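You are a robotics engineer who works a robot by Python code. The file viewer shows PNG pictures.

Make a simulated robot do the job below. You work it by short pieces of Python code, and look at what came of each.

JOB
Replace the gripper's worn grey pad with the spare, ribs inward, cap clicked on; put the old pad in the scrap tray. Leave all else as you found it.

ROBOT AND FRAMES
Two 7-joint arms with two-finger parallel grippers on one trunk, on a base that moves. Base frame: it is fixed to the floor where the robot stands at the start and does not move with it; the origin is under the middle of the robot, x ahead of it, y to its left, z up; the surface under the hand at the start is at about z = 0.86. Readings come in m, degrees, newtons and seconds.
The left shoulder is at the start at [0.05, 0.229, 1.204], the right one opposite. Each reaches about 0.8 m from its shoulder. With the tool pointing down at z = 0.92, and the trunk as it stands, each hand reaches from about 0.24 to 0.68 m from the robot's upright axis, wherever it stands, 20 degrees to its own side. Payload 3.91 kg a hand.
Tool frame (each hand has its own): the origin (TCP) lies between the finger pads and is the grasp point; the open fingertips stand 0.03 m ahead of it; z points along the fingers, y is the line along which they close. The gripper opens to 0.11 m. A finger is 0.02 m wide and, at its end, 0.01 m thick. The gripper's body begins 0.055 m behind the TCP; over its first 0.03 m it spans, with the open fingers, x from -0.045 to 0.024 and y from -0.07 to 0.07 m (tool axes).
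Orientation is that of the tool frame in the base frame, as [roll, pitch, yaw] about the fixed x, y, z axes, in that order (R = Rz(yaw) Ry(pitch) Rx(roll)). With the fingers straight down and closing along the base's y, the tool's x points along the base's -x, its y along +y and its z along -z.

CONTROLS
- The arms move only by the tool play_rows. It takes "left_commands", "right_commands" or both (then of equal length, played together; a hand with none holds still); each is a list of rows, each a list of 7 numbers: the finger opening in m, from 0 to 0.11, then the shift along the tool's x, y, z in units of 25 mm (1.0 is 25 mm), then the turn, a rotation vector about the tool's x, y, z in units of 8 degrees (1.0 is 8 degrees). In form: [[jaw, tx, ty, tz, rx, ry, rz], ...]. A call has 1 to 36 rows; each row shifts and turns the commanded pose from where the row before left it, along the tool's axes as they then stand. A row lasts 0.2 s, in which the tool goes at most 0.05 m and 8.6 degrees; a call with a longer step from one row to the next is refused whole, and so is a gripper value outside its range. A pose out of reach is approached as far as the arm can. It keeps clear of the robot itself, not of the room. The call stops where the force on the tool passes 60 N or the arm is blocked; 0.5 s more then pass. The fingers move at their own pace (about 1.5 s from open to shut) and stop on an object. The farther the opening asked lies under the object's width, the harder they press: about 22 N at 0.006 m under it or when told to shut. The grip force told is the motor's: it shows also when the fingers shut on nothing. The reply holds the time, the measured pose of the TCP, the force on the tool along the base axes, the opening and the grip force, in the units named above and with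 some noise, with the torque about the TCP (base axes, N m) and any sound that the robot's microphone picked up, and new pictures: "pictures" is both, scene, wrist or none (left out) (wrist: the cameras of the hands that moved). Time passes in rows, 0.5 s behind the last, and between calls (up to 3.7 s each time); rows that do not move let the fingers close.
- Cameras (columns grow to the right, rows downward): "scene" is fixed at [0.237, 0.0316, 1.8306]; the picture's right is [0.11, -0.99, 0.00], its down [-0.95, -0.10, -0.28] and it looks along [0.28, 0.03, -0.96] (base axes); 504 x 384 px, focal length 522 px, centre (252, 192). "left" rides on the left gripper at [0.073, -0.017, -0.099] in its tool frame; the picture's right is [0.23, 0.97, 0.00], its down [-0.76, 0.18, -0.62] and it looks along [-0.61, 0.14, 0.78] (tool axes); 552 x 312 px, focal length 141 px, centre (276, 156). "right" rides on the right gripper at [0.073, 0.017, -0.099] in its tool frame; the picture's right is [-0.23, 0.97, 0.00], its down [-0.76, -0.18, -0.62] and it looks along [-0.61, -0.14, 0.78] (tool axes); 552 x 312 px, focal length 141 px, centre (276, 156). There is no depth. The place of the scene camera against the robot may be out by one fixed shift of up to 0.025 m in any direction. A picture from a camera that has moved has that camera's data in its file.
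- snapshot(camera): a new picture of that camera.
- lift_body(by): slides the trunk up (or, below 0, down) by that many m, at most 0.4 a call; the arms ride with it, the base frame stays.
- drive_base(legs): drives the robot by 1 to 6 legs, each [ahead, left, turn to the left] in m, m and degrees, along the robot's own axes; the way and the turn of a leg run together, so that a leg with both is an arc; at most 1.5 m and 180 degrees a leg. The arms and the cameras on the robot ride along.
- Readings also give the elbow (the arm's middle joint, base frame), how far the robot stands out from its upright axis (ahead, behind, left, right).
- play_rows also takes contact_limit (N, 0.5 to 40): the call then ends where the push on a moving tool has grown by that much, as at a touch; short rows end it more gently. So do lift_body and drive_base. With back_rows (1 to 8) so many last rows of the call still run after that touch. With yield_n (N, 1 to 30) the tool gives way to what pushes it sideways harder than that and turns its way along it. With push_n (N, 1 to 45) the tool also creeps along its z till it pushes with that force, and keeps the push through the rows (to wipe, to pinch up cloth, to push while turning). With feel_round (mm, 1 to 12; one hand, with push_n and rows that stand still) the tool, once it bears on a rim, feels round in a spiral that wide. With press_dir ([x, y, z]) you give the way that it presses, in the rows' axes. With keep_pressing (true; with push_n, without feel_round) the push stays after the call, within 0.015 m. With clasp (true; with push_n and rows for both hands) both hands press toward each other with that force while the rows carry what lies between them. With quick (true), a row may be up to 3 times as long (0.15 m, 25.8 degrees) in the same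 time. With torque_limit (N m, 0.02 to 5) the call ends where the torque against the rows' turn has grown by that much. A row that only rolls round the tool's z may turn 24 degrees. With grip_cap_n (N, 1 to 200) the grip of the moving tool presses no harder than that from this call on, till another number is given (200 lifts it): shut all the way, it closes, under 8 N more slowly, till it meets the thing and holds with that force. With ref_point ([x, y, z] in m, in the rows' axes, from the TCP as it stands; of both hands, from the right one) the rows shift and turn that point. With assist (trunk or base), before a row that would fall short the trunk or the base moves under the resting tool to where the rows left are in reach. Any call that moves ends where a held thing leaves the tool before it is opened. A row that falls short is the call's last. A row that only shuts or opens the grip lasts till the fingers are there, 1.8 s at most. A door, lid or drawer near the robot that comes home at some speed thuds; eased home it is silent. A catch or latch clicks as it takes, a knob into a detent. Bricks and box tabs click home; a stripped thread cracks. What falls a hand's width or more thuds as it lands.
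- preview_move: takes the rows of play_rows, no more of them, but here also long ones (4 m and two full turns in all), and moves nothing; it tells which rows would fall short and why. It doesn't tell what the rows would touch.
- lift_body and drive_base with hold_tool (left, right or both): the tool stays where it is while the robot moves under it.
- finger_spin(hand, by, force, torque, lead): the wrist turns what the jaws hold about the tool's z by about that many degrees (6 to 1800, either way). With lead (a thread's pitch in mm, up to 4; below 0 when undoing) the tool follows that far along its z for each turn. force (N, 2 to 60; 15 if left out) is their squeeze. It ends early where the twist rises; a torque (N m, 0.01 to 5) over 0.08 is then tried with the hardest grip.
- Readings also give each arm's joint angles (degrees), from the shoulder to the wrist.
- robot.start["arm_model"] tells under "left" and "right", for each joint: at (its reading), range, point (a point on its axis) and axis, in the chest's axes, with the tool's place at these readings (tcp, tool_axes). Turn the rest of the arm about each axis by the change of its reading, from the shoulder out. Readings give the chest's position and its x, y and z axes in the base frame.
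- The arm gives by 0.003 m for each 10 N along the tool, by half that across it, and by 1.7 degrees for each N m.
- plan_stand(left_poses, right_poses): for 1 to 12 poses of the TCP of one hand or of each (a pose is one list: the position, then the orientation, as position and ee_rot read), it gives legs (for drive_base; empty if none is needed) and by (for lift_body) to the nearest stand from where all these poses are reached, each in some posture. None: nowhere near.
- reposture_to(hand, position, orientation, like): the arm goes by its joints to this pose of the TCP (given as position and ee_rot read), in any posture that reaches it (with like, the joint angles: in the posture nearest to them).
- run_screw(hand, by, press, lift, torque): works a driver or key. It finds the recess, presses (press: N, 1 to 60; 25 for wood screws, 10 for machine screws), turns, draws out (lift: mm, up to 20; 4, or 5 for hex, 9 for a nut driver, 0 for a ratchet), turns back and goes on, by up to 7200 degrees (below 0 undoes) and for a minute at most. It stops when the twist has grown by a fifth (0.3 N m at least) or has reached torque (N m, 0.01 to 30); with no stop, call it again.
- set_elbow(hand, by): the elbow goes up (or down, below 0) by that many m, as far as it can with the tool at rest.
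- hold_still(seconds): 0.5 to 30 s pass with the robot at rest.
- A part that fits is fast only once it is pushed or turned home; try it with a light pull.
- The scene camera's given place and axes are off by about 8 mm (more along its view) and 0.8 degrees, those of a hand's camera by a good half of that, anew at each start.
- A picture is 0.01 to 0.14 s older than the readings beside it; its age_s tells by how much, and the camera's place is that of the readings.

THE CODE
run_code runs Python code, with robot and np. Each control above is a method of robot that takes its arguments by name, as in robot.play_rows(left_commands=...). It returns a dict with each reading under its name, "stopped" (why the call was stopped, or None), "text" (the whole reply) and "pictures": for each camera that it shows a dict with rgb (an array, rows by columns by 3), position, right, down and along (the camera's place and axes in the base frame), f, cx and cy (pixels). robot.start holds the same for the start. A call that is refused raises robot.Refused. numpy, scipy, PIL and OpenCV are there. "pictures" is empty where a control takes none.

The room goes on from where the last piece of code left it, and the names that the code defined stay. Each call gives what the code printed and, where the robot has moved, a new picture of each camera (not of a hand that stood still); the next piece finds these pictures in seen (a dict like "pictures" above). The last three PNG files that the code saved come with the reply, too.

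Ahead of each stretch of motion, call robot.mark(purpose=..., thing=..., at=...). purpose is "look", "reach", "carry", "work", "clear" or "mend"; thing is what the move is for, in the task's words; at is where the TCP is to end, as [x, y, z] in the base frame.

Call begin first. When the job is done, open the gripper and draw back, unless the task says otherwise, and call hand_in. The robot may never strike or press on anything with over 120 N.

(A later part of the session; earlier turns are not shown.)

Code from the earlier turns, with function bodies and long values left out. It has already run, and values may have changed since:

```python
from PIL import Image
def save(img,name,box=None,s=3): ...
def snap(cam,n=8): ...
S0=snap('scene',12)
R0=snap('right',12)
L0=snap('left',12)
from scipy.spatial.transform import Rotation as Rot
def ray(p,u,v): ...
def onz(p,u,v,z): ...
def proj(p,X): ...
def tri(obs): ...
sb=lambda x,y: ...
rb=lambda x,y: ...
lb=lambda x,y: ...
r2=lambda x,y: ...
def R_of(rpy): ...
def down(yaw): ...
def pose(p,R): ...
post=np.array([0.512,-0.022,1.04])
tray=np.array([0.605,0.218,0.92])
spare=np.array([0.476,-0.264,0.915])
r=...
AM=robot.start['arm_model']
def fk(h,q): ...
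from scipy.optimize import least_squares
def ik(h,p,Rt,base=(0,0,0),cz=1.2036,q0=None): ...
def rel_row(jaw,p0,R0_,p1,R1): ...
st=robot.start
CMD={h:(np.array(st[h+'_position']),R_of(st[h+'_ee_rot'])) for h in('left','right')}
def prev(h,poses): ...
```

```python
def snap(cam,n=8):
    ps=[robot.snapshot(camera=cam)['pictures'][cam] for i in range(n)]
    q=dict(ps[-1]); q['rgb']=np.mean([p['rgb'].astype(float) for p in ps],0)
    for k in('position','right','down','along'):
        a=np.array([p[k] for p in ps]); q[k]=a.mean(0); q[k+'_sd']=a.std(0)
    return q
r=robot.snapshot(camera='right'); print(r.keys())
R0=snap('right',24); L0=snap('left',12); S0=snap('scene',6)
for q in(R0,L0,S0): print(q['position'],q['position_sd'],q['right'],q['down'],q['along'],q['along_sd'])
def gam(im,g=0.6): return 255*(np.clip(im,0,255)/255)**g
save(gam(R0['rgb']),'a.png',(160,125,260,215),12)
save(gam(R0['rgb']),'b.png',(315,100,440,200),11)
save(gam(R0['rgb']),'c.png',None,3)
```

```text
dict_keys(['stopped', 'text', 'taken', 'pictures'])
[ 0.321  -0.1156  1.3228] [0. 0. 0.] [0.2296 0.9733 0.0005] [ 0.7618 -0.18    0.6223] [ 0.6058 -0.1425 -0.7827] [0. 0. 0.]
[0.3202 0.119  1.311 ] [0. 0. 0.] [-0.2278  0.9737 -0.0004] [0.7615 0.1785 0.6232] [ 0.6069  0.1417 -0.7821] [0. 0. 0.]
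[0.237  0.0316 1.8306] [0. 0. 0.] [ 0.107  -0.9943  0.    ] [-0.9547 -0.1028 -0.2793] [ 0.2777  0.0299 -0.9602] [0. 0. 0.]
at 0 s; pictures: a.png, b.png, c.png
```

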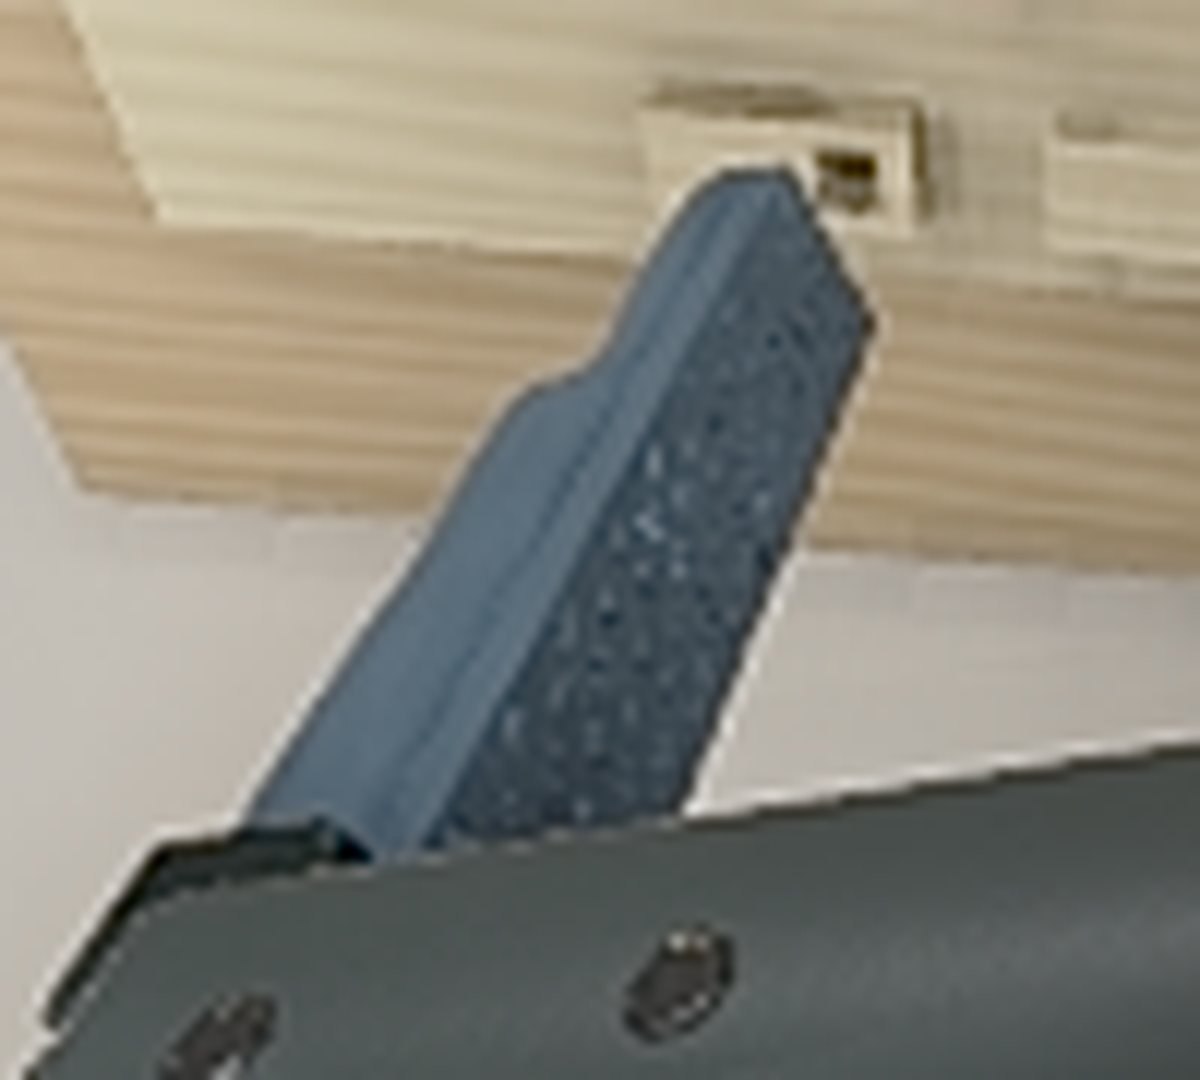

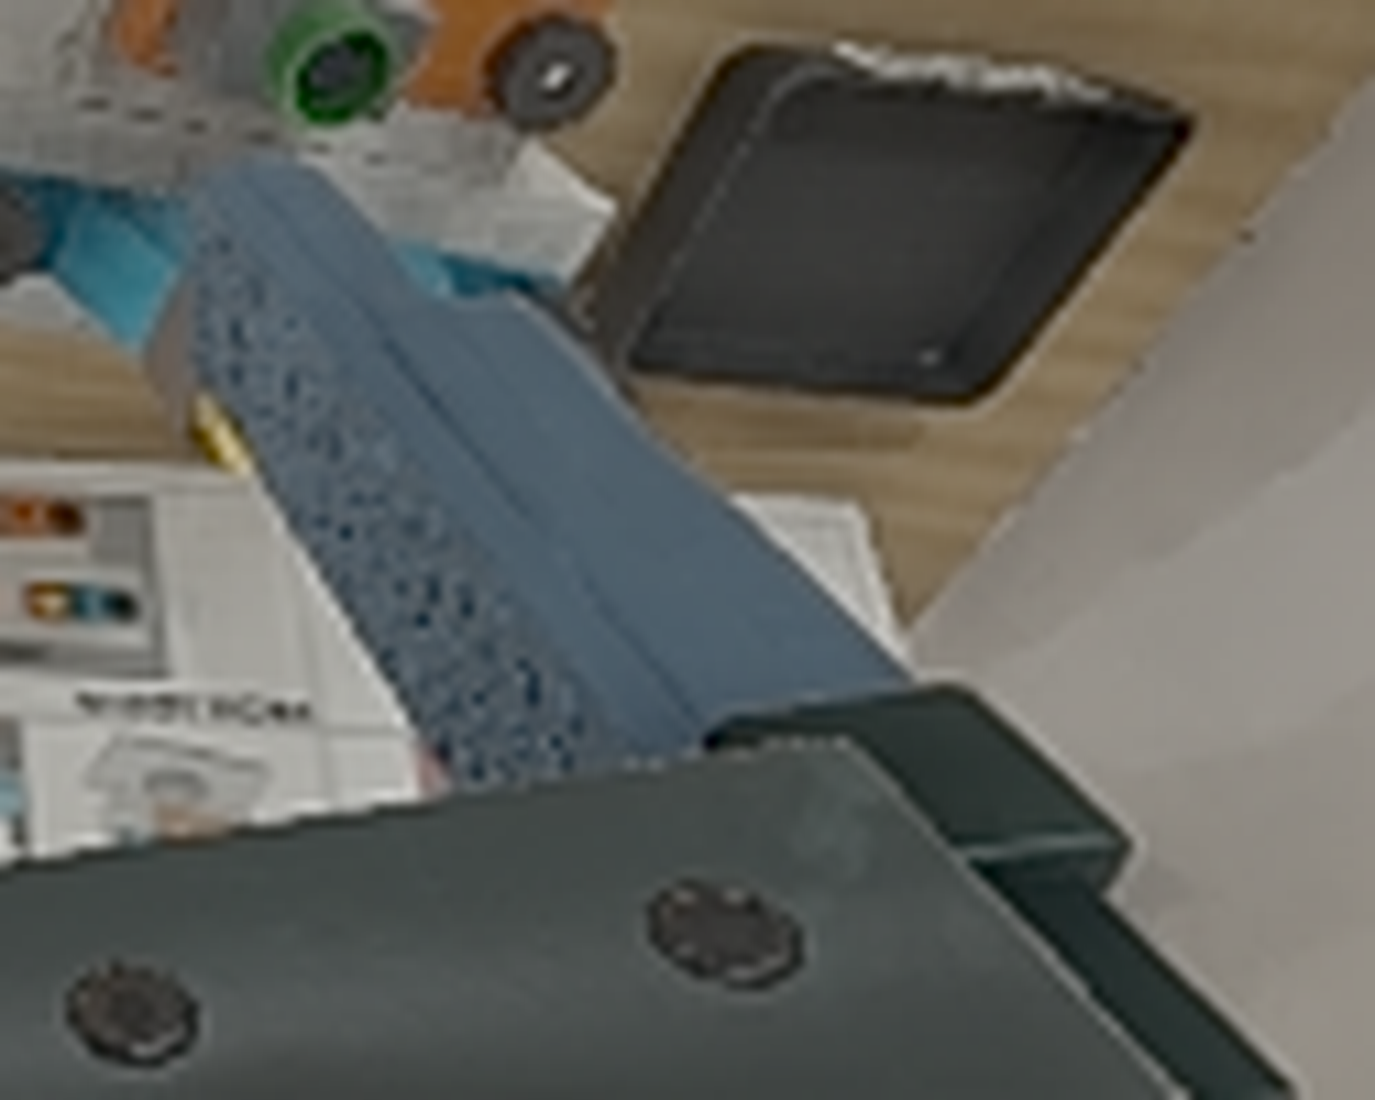

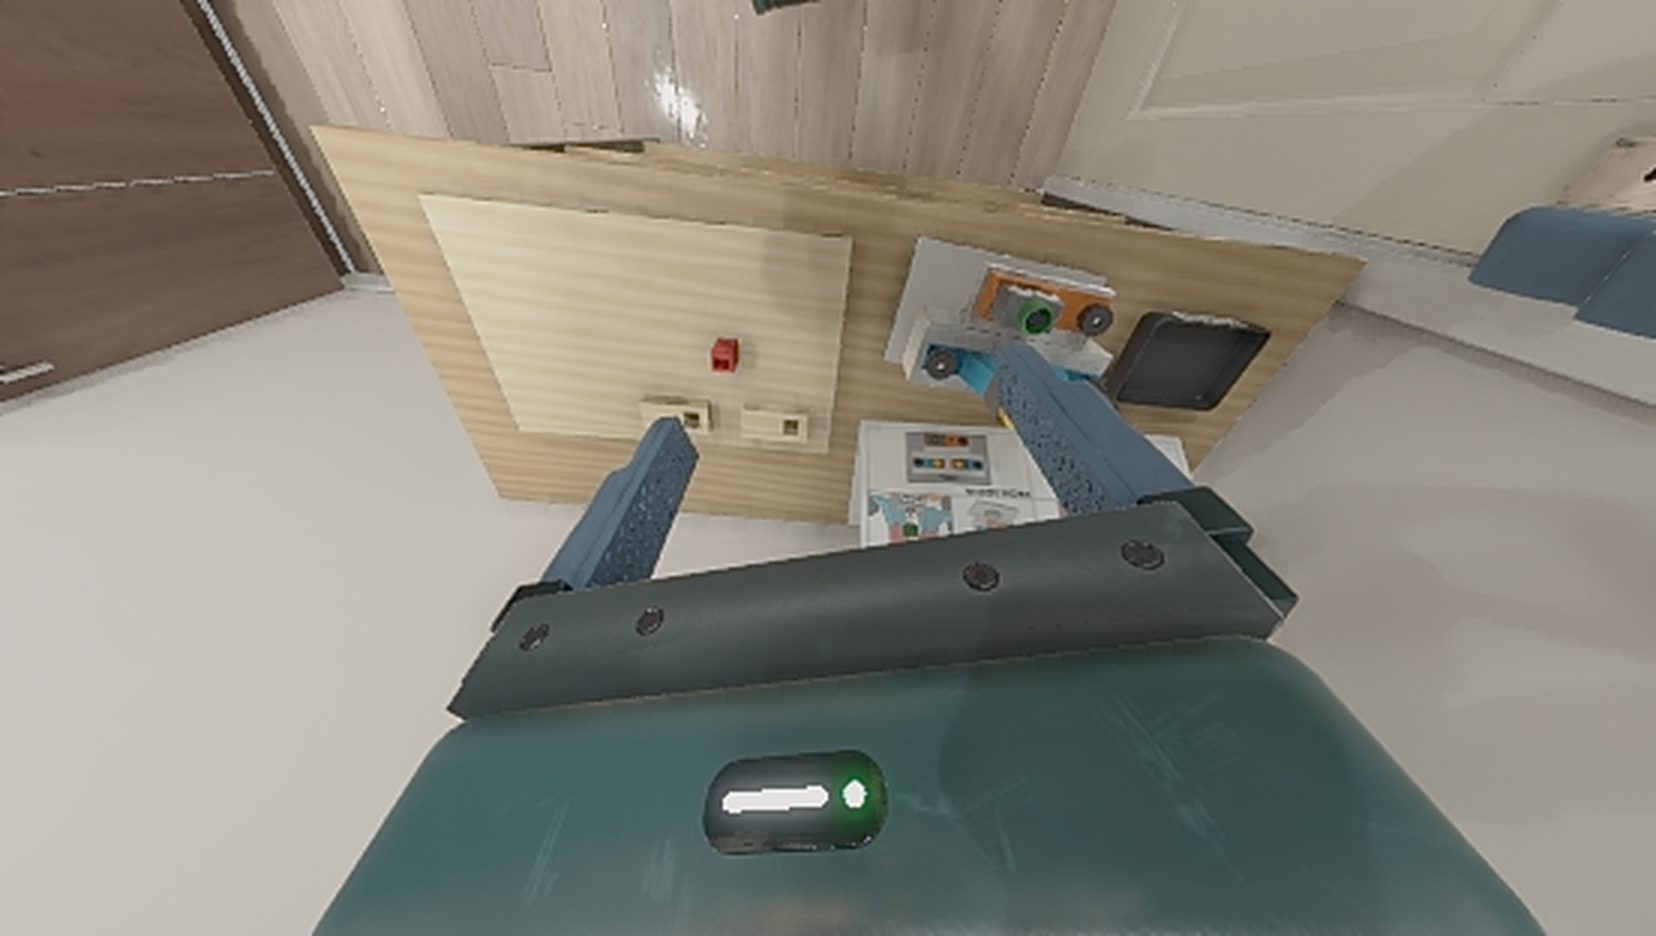

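```python
from PIL import ImageDraw
CAMT={}
def ortho(M):
    u,s,vt=np.linalg.svd(M); return u@vt
for h,q in(('right',R0),('left',L0)):
    p,R=CMD[h]
    CAMT[h]=(R.inv().apply(q['position']-p), ortho(R.inv().as_matrix()@np.array([q['right'],q['down'],q['along']]).T))
    print(h,CAMT[h])
def toolcam(h,ct=None):
    t,M=(ct or CAMT[h]); return dict(position=t,right=M[:,0],down=M[:,1],along=M[:,2],f=140.8,cx=276.,cy=156.)
def overlay(img,cam,name,box,s,lines=(),pts=(),g=0.7):
    im=Image.fromarray(gam(img,g).astype(np.uint8)).crop(box); im=im.resize((im.width*s,im.height*s),Image.BICUBIC); d=ImageDraw.Draw(im)
    for L in lines:
        uv=(proj(cam,np.array(L))-box[:2])*s; d.line([tuple(x) for x in uv],fill=(0,255,0),width=1)
    for X in pts:
        u,v=(proj(cam,np.array(X))-box[:2])*s; d.ellipse((u-3,v-3,u+3,v+3),outline=(255,0,255))
    im.save(name)
def fingers(w): return [[(0.01,s*w/2,-0.04),(0.01,s*w/2,0.03),(-0.01,s*w/2,0.03),(-0.01,s*w/2,-0.04)] for s in(1,-1)]
overlay(R0['rgb'],toolcam('right'),'a.png',(180,100,400,200),8,fingers(0.11))
overlay(L0['rgb'],toolcam('left'),'b.png',(150,100,380,205),8,fingers(0.11))
```

```text
right (array([ 0.0736,  0.0165, -0.0989]), array([[-0.2279, -0.7621, -0.606 ],
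       [ 0.9737, -0.1776, -0.1428],
       [ 0.0012, -0.6226,  0.7825]]))
left (array([ 0.0735, -0.018 , -0.1   ]), array([[ 0.2278, -0.7615, -0.6069],
       [ 0.9737,  0.1784,  0.1417],
       [ 0.0004, -0.6232,  0.7821]]))
at 0 s; pictures: a.png, b.png
```

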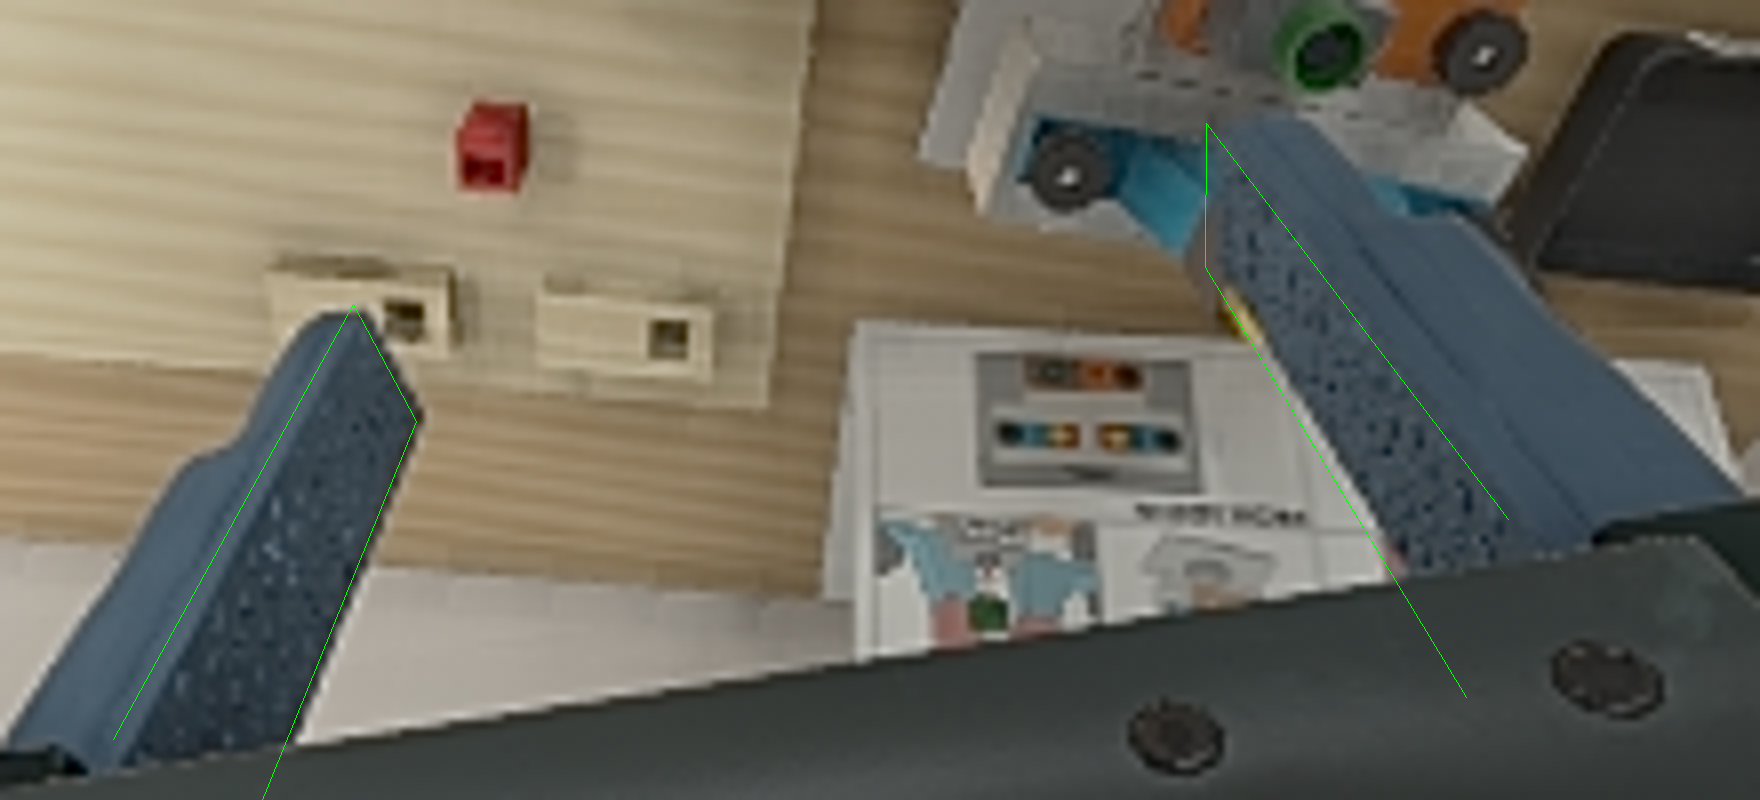

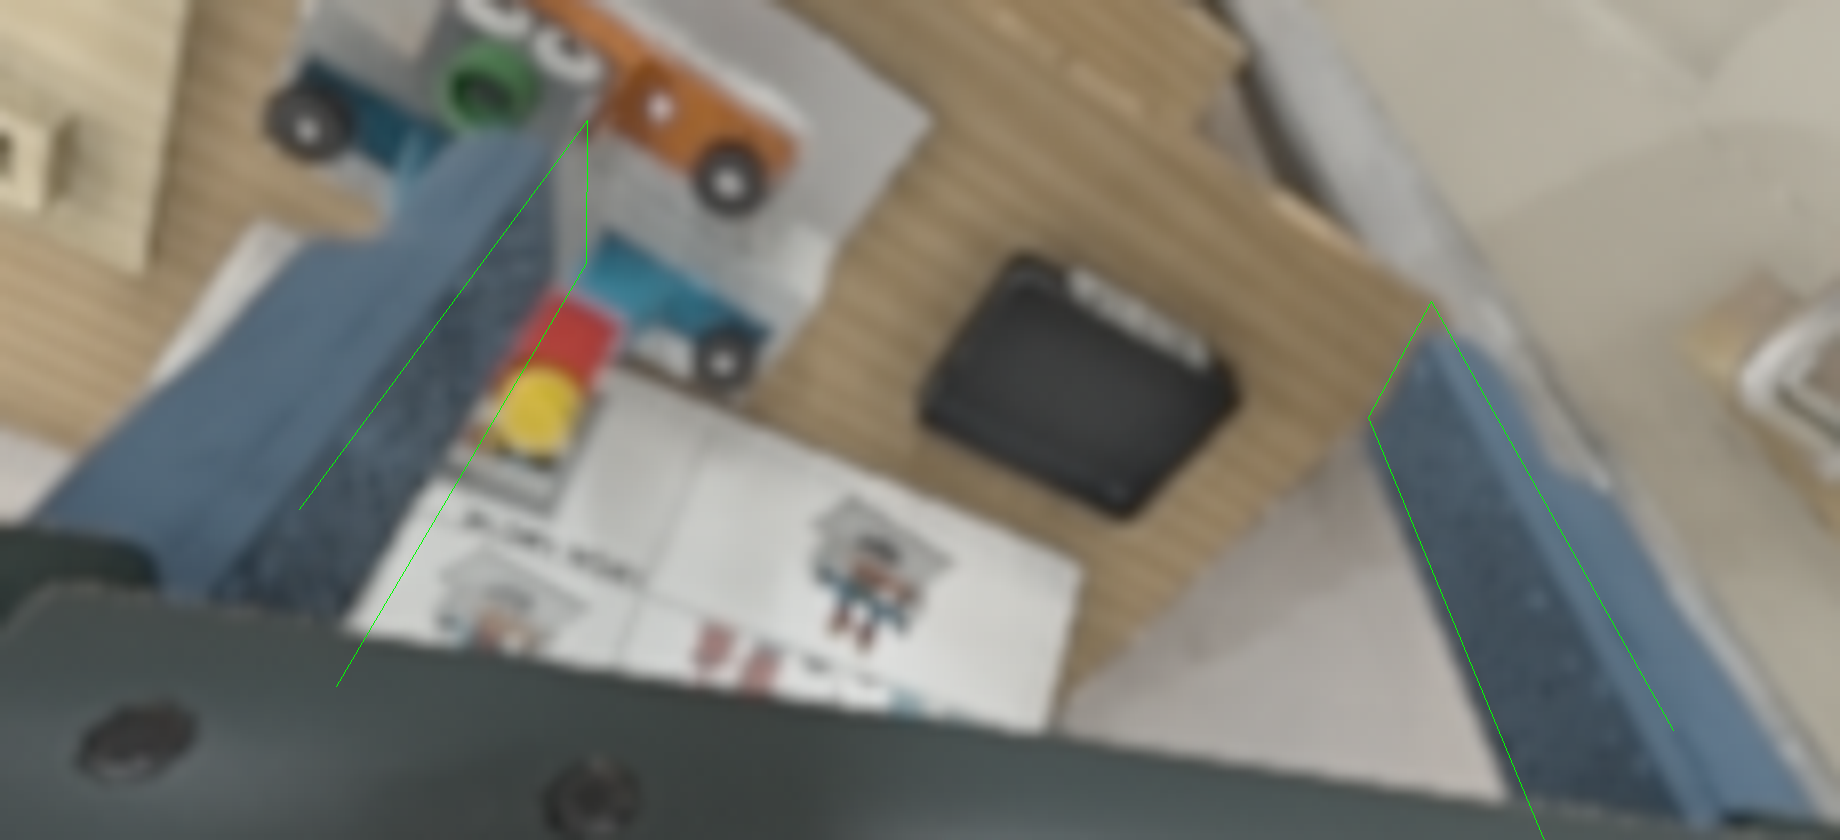

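```python
from scipy.interpolate import PchipInterpolator
from scipy.ndimage import gaussian_filter1d
a=onz(*sb(860,483),0.985);b=onz(*sb(343,198),0.985);print(a,b,np.degrees(np.arctan2(*(b-a)[:2])),np.linalg.norm(a-b))
JAW={'left':0.11,'right':0.11}; YAW={'left':180.,'right':179.9}
LAST=[st]
def plan(h,wps,jaw=None,vmax=0.04,wmax=7.8,n=None,round_=0.02,jaw_span=(0,0.7)):
    """wps: list of (x,y,z,yaw); tool straight down; corners rounded; eased."""
    p0,R0_=CMD[h]; W=np.array([list(p0)+[YAW[h]]]+[list(w) for w in wps],float)
    seg=np.maximum(np.linalg.norm(np.diff(W[:,:3],axis=0),axis=1)/vmax,np.abs(np.diff(W[:,3]))/wmax)+1e-9
    s=np.r_[0,np.cumsum(seg)]; ss=np.linspace(0,s[-1],1001)
    D=np.array([np.interp(ss,s,W[:,k]) for k in range(4)]).T
    if len(wps)>1 and round_>0:
        sg=round_/vmax/s[-1]*1000/2; pad=np.r_[2*D[0]-D[:0:-1],D,2*D[-1]-D[-2::-1]]
        D=gaussian_filter1d(pad,sg,axis=0)[1000:2001]
    if n is None: n=max(2,int(np.ceil(s[-1]+2))) if s[-1]>1 else 2
    v=np.minimum(1,np.minimum(np.arange(n)+1,n-np.arange(n))/3); u=np.cumsum(v)/v.sum()
    j0=JAW[h]; j1=j0 if jaw is None else jaw
    rows=[];p,R=p0,R0_;tilt=(down(YAW[h]).inv()*R0_).as_rotvec()
    for k in range(n):
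        w=[np.interp(u[k]*s[-1],ss,D[:,c]) for c in range(4)]
        R1=down(w[3])*Rot.from_rotvec(tilt*(1-u[k])); f=np.clip(((k+1)/n-jaw_span[0])/(jaw_span[1]-jaw_span[0]),0,1)
        rows.append(rel_row(j0+(j1-j0)*f,p,R,w[:3],R1)); p,R=np.array(w[:3]),R1
    return rows,(p,R,W[-1,3],j1)
def commit(h,e): CMD[h]=(e[0],e[1]);YAW[h]=e[2];JAW[h]=e[3]
def sync(h,r):
    CMD[h]=(np.array(r[h+'_position']),R_of(r[h+'_ee_rot'])); y=r[h+'_ee_rot'][2]; YAW[h]+=(y-YAW[h]+180)%360-180
def show(r,h):
    print('t',r['time'],'stop',r['stopped'],'|',h,r[h+'_position'],r[h+'_ee_rot'],'cmd',CMD[h][0],'F',r[h+'_force'],'T',r[h+'_wrist_torque'],'w',r[h+'_width'],'g',r[h+'_gripper_force'],{k:v for k,v in r.items() if k not in st})
def go(h,wps,jaw=None,kw={},**k):
    rows,e=plan(h,wps,jaw,**k)
    t=robot.preview_move(**{h+'_commands':rows})['text']
    if 'every row is in reach' not in t: print('PREVIEW',t); return None
    r=robot.play_rows(**{h+'_commands':rows},**kw); commit(h,e); LAST[0]=r
    if r['stopped']: sync(h,r)
    show(r,h); return r
def grip(h,w,n=1,**kw):
    r=robot.play_rows(**{h+'_commands':[[w,0,0,0,0,0,0]]*n},**kw); JAW[h]=w; LAST[0]=r; show(r,h); return r
robot.mark(purpose='reach',thing='cap on the worn grey pad',at=[0.512,-0.019,1.073])
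r1=go('right',[(0.512,-0.019,1.16,156),(0.512,-0.019,1.115,156)],jaw=0.04,round_=0.04)
print(r1['text'])
R1=snap('right',24); S1=snap('scene',4)
overlay(R1['rgb'],toolcam('right'),'a.png',(200,50,380,200),8,fingers(0.04))
save(S1['rgb'],'b.png',None,3)
```

```text
[ 0.4908 -0.0612  0.985 ] [0.5501 0.0705 0.985 ] 24.235678189285657 0.14444510101311628
t 2.1 stop None | right [0.5127, -0.0215, 1.1145] [180.0, -0.3, 156.0] cmd [ 0.512 -0.019  1.115] F [0.6, -0.6, -0.5] T [0.02, 0.0, -0.02] w 0.0403 g 0.1 {"right joints allow a turn about the tool's z of": [290.0, -70.0]}
time: 2.1
left_position: [0.3936, 0.1369, 1.211]
left_ee_rot: [180.0, 0.0, -180.0]
left_force: [-0.2, 0.1, 0.2]
left_wrist_torque: [-0.01, -0.02, 0.0]
left_width: 0.1103
left_gripper_force: 0.1
left_joint angles: [130.7, 36.8, -103.6, 104.0, -56.1, 94.0, -115.5]
left_elbow: [0.2504, 0.3968, 1.3686]
right_position: [0.5127, -0.0215, 1.1145]
right_ee_rot: [180.0, -0.3, 156.0]
right_force: [0.6, -0.6, -0.5]
right_wrist_torque: [0.02, 0.0, -0.02]
right_width: 0.0403
right_gripper_force: 0.1
right_joint angles: [105.3, 11.3, -95.1, 71.5, -74.9, 92.9, -96.1]
right_elbow: [0.3477, -0.2675, 1.2837]
right joints allow a turn about the tool's z of: [290.0, -70.0]
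trunk travel left (down, up): [-0.424, 0.079]
robot x, y, heading: [0.0012, 0.0013, 0.1]
stands out: [0.562, 0.295, 0.464, 0.334]
chest position: [0.0004, 0.0003, 1.2038]
chest axes: [[1.0, 0.0, 0.0], [0.0, 1.0, 0.0], [0.0, 0.0, 1.0]]
at 2 s; pictures: scene, right, a.png, b.png
```

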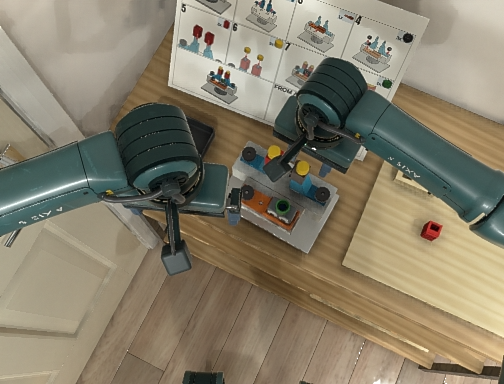

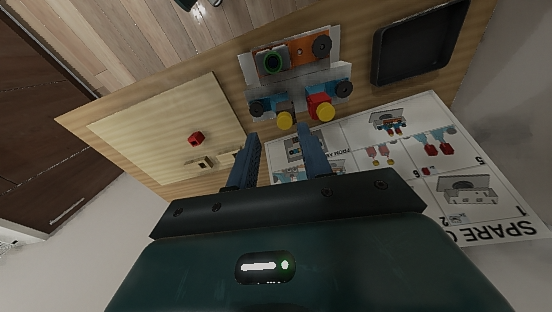

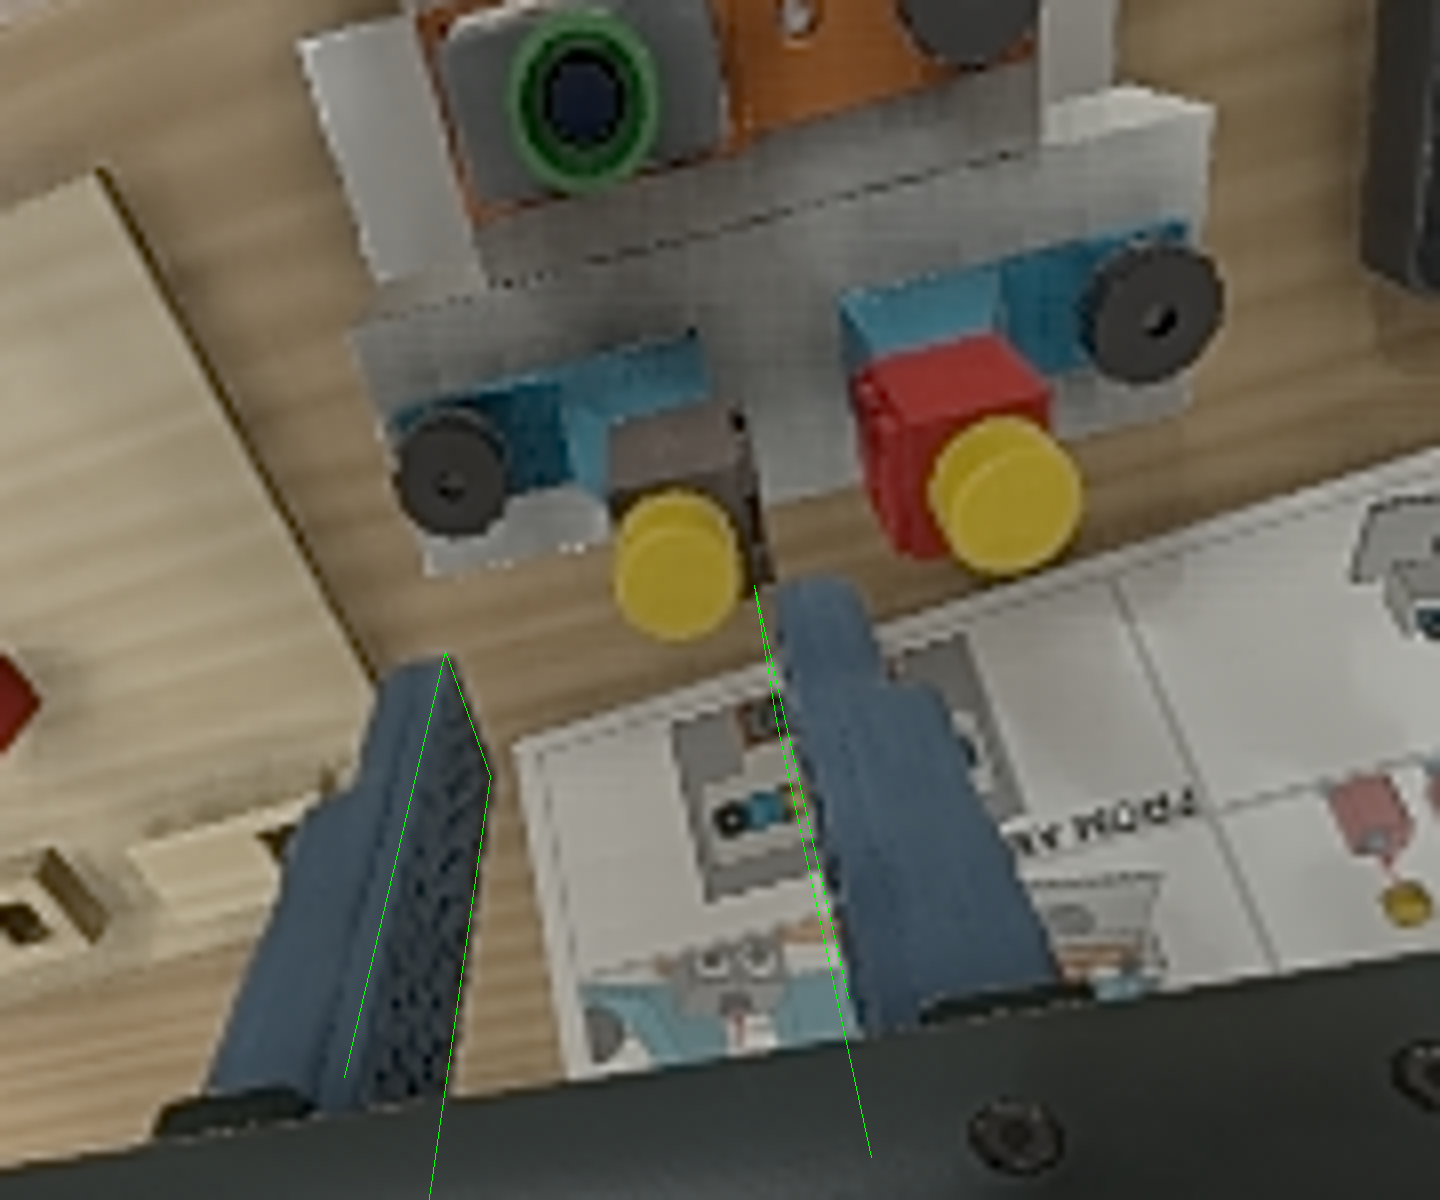

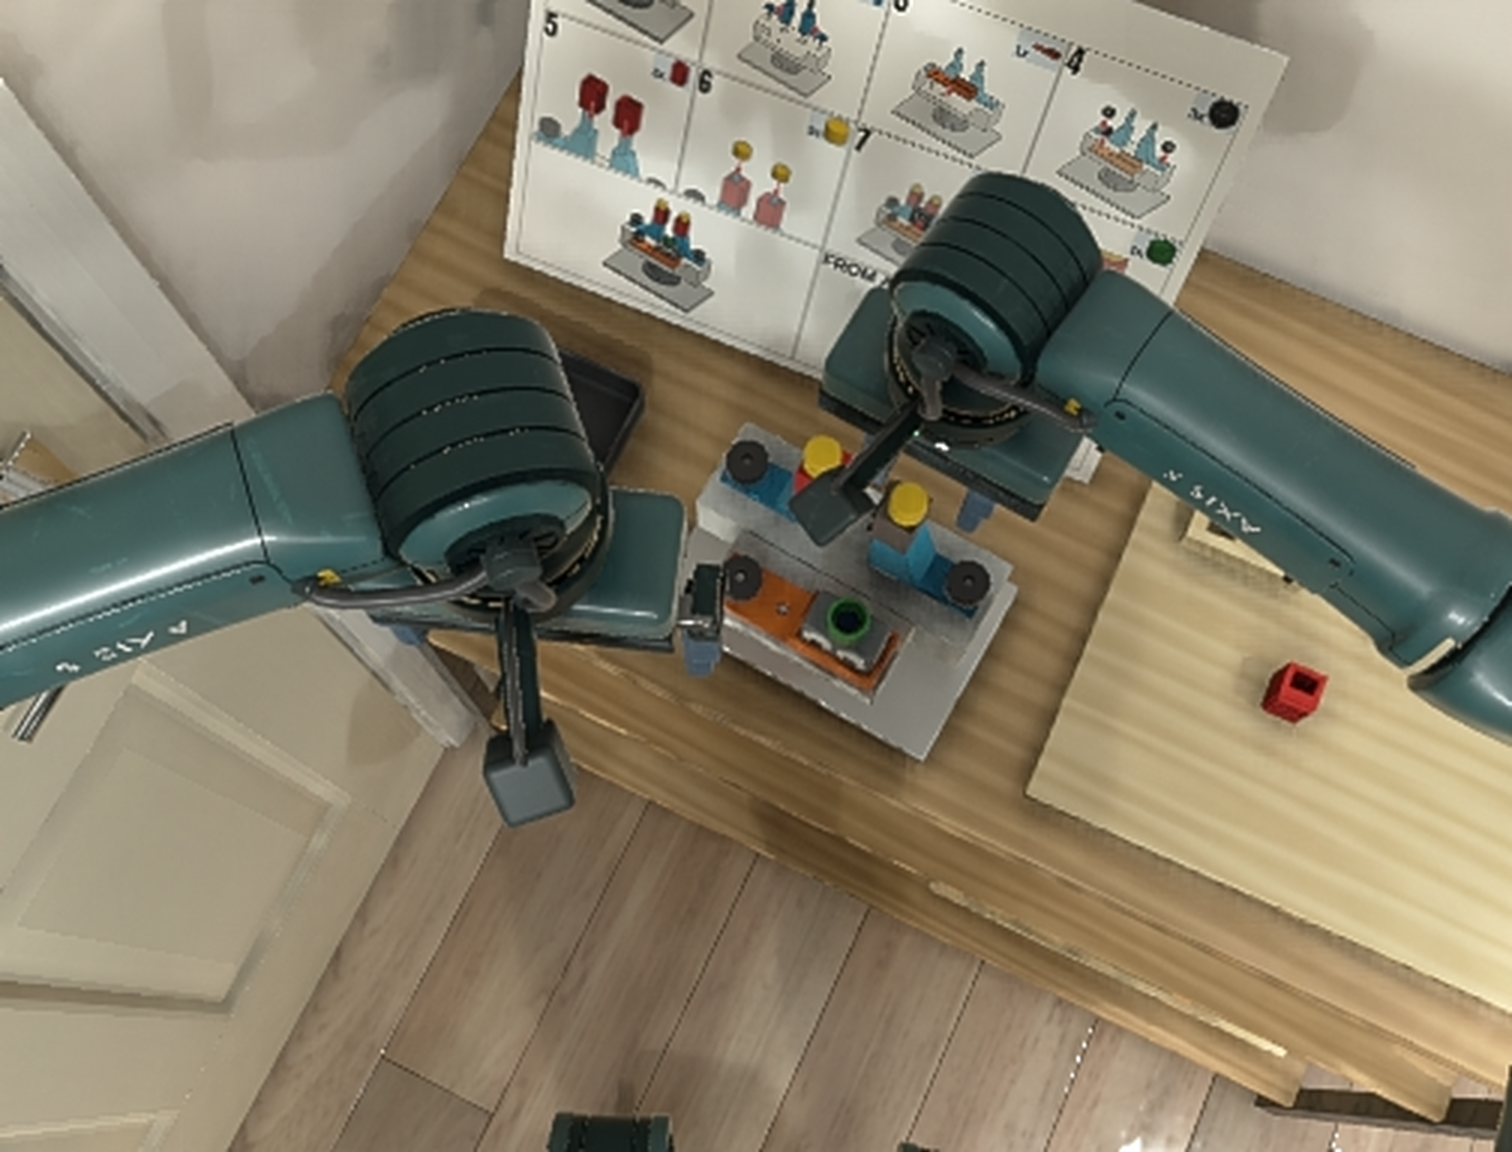

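```python
def camintool(q,r,h):
    p,R=np.array(r[h+'_position']),R_of(r[h+'_ee_rot'])
    return R.inv().apply(q['position']-p), ortho(R.inv().as_matrix()@np.array([q['right'],q['down'],q['along']]).T)
print(camintool(R1,r1,'right'))
def grid(img,name,box,s,g=0.7,step=10):
    im=Image.fromarray(gam(img,g).astype(np.uint8)).crop(box); im=im.resize((im.width*s,im.height*s),Image.BICUBIC); im.save(name)
grid(R1['rgb'],'a.png',(230,15,360,140),12)
grid(R1['rgb'],'b.png',(40,55,260,205),7)
grid(S1['rgb'],'c.png',(410,210,455,250),30)
```

```text
(array([ 0.0735,  0.018 , -0.0969]), array([[-0.2292, -0.7613, -0.6065],
       [ 0.9734, -0.1795, -0.1425],
       [-0.0003, -0.6231,  0.7822]]))
at 2 s; pictures: a.png, b.png, c.png
```

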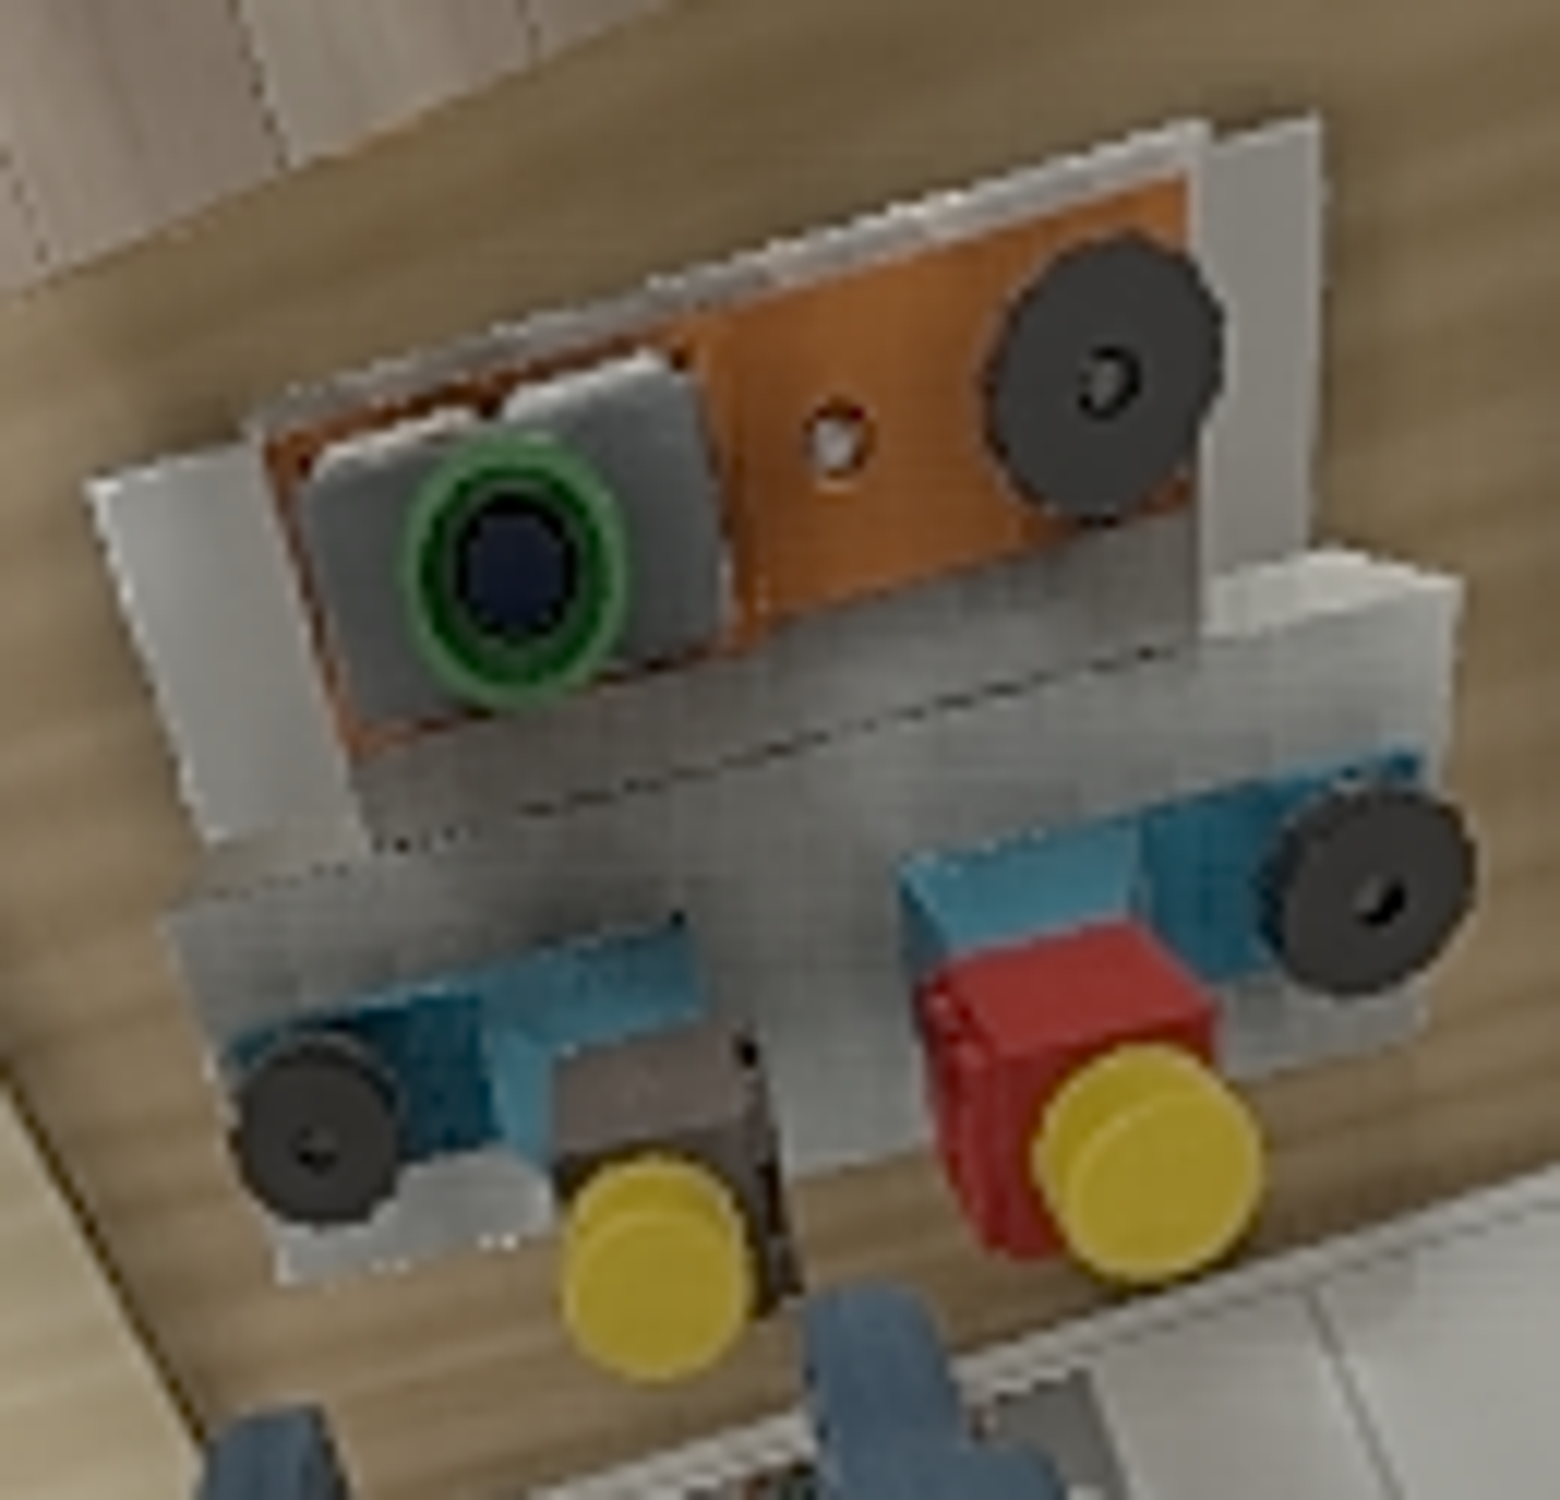

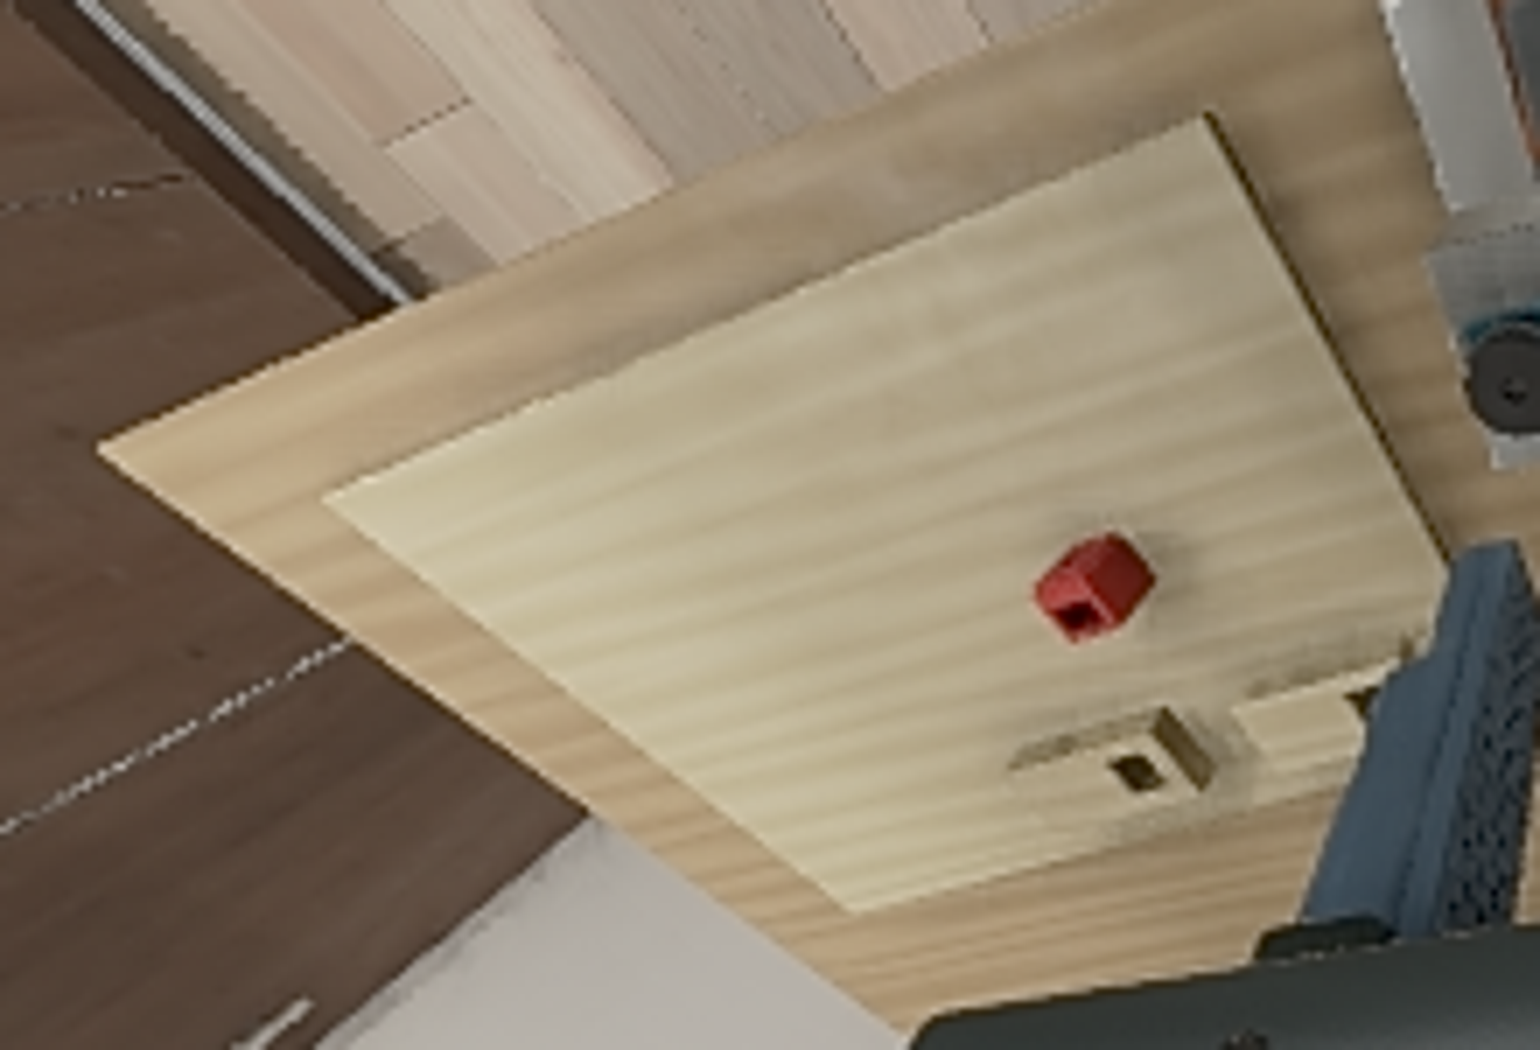

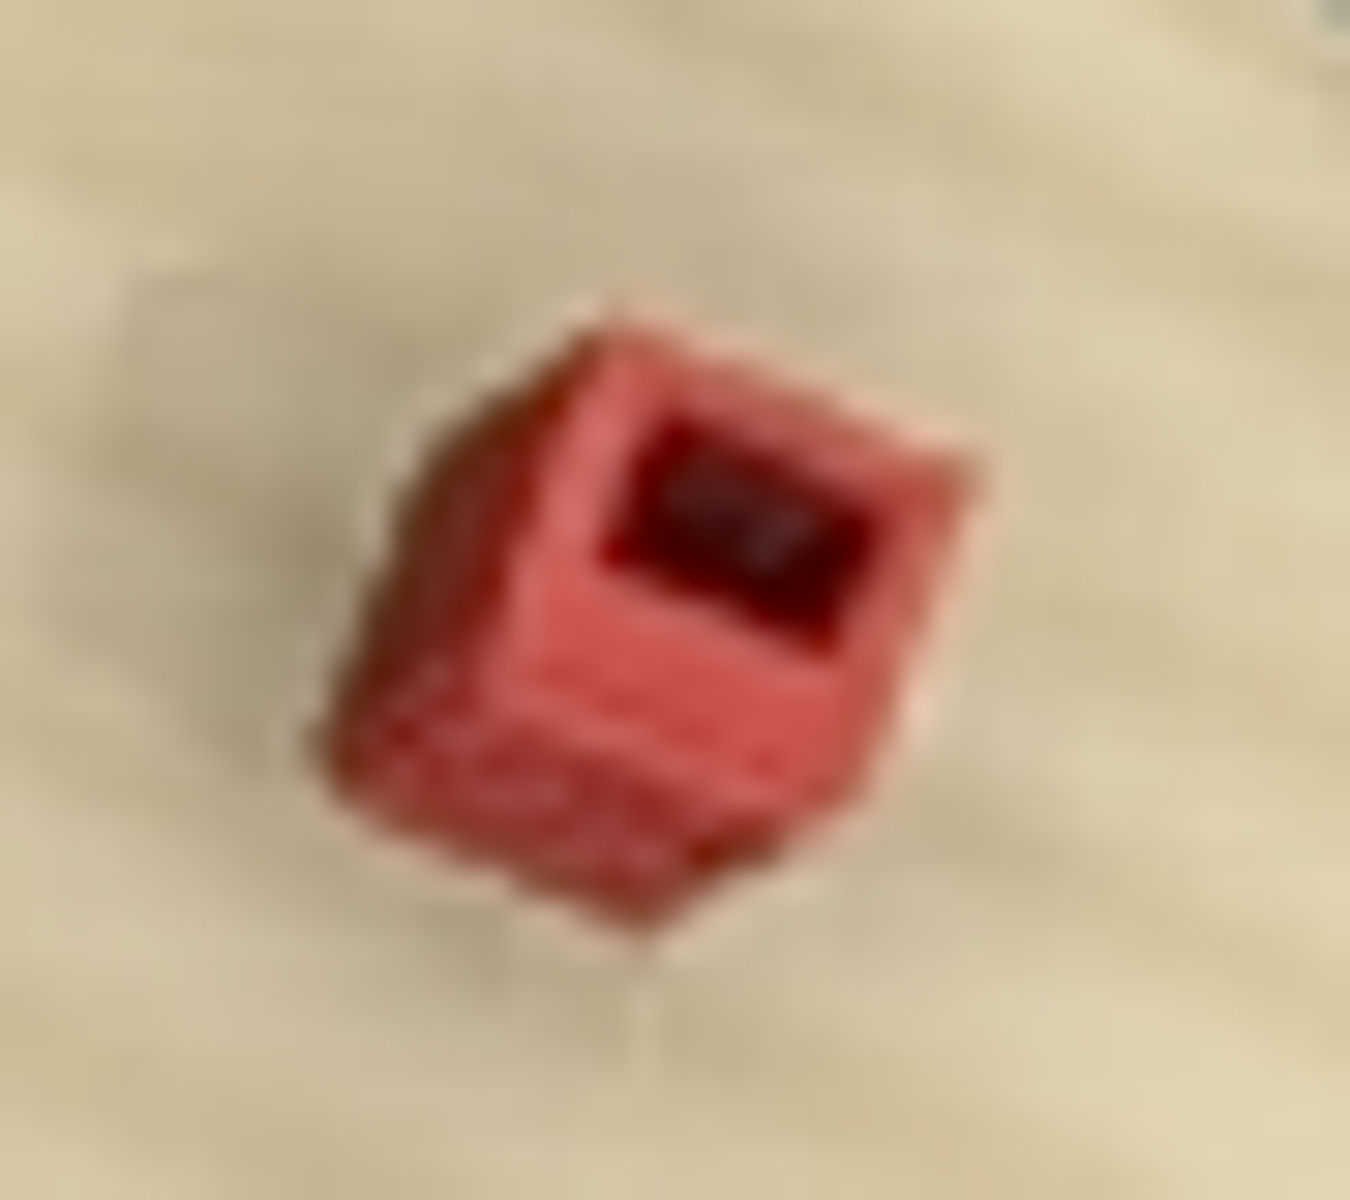

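```python
print(R1['position'],R1['position_sd'],seen['right']['position'])
q=robot.snapshot(camera='right'); print(q['taken'] if not isinstance(q['taken'],dict) else q['taken'].keys(), q['pictures']['right']['position'],q['pictures']['right']['age_s'])
L1=snap('left',12); print(L1['position'],L0['position'])
for r in (st,r1):
    for h in('left','right'):
        a,b,_=fk(h,r[h+'_joint angles']); print(h,a+r['chest position'],r[h+'_position'])
grid(L1['rgb'],'a.png',(120,50,320,200),8)
```

```text
[0.4533 0.0246 1.2118] [0. 0. 0.] [0.4533 0.0246 1.2118]
 [0.4533 0.0246 1.2118] 0.016
[0.3201 0.119  1.311 ] [0.3202 0.119  1.311 ]
left [0.3939 0.137  1.2118] [0.3937, 0.137, 1.211]
right [ 0.3952 -0.1316  1.2237] [0.3946, -0.1321, 1.2239]
left [0.394  0.1373 1.2116] [0.3936, 0.1369, 1.211]
right [ 0.5139 -0.0203  1.1133] [0.5127, -0.0215, 1.1145]
at 2 s; pictures: a.png
```

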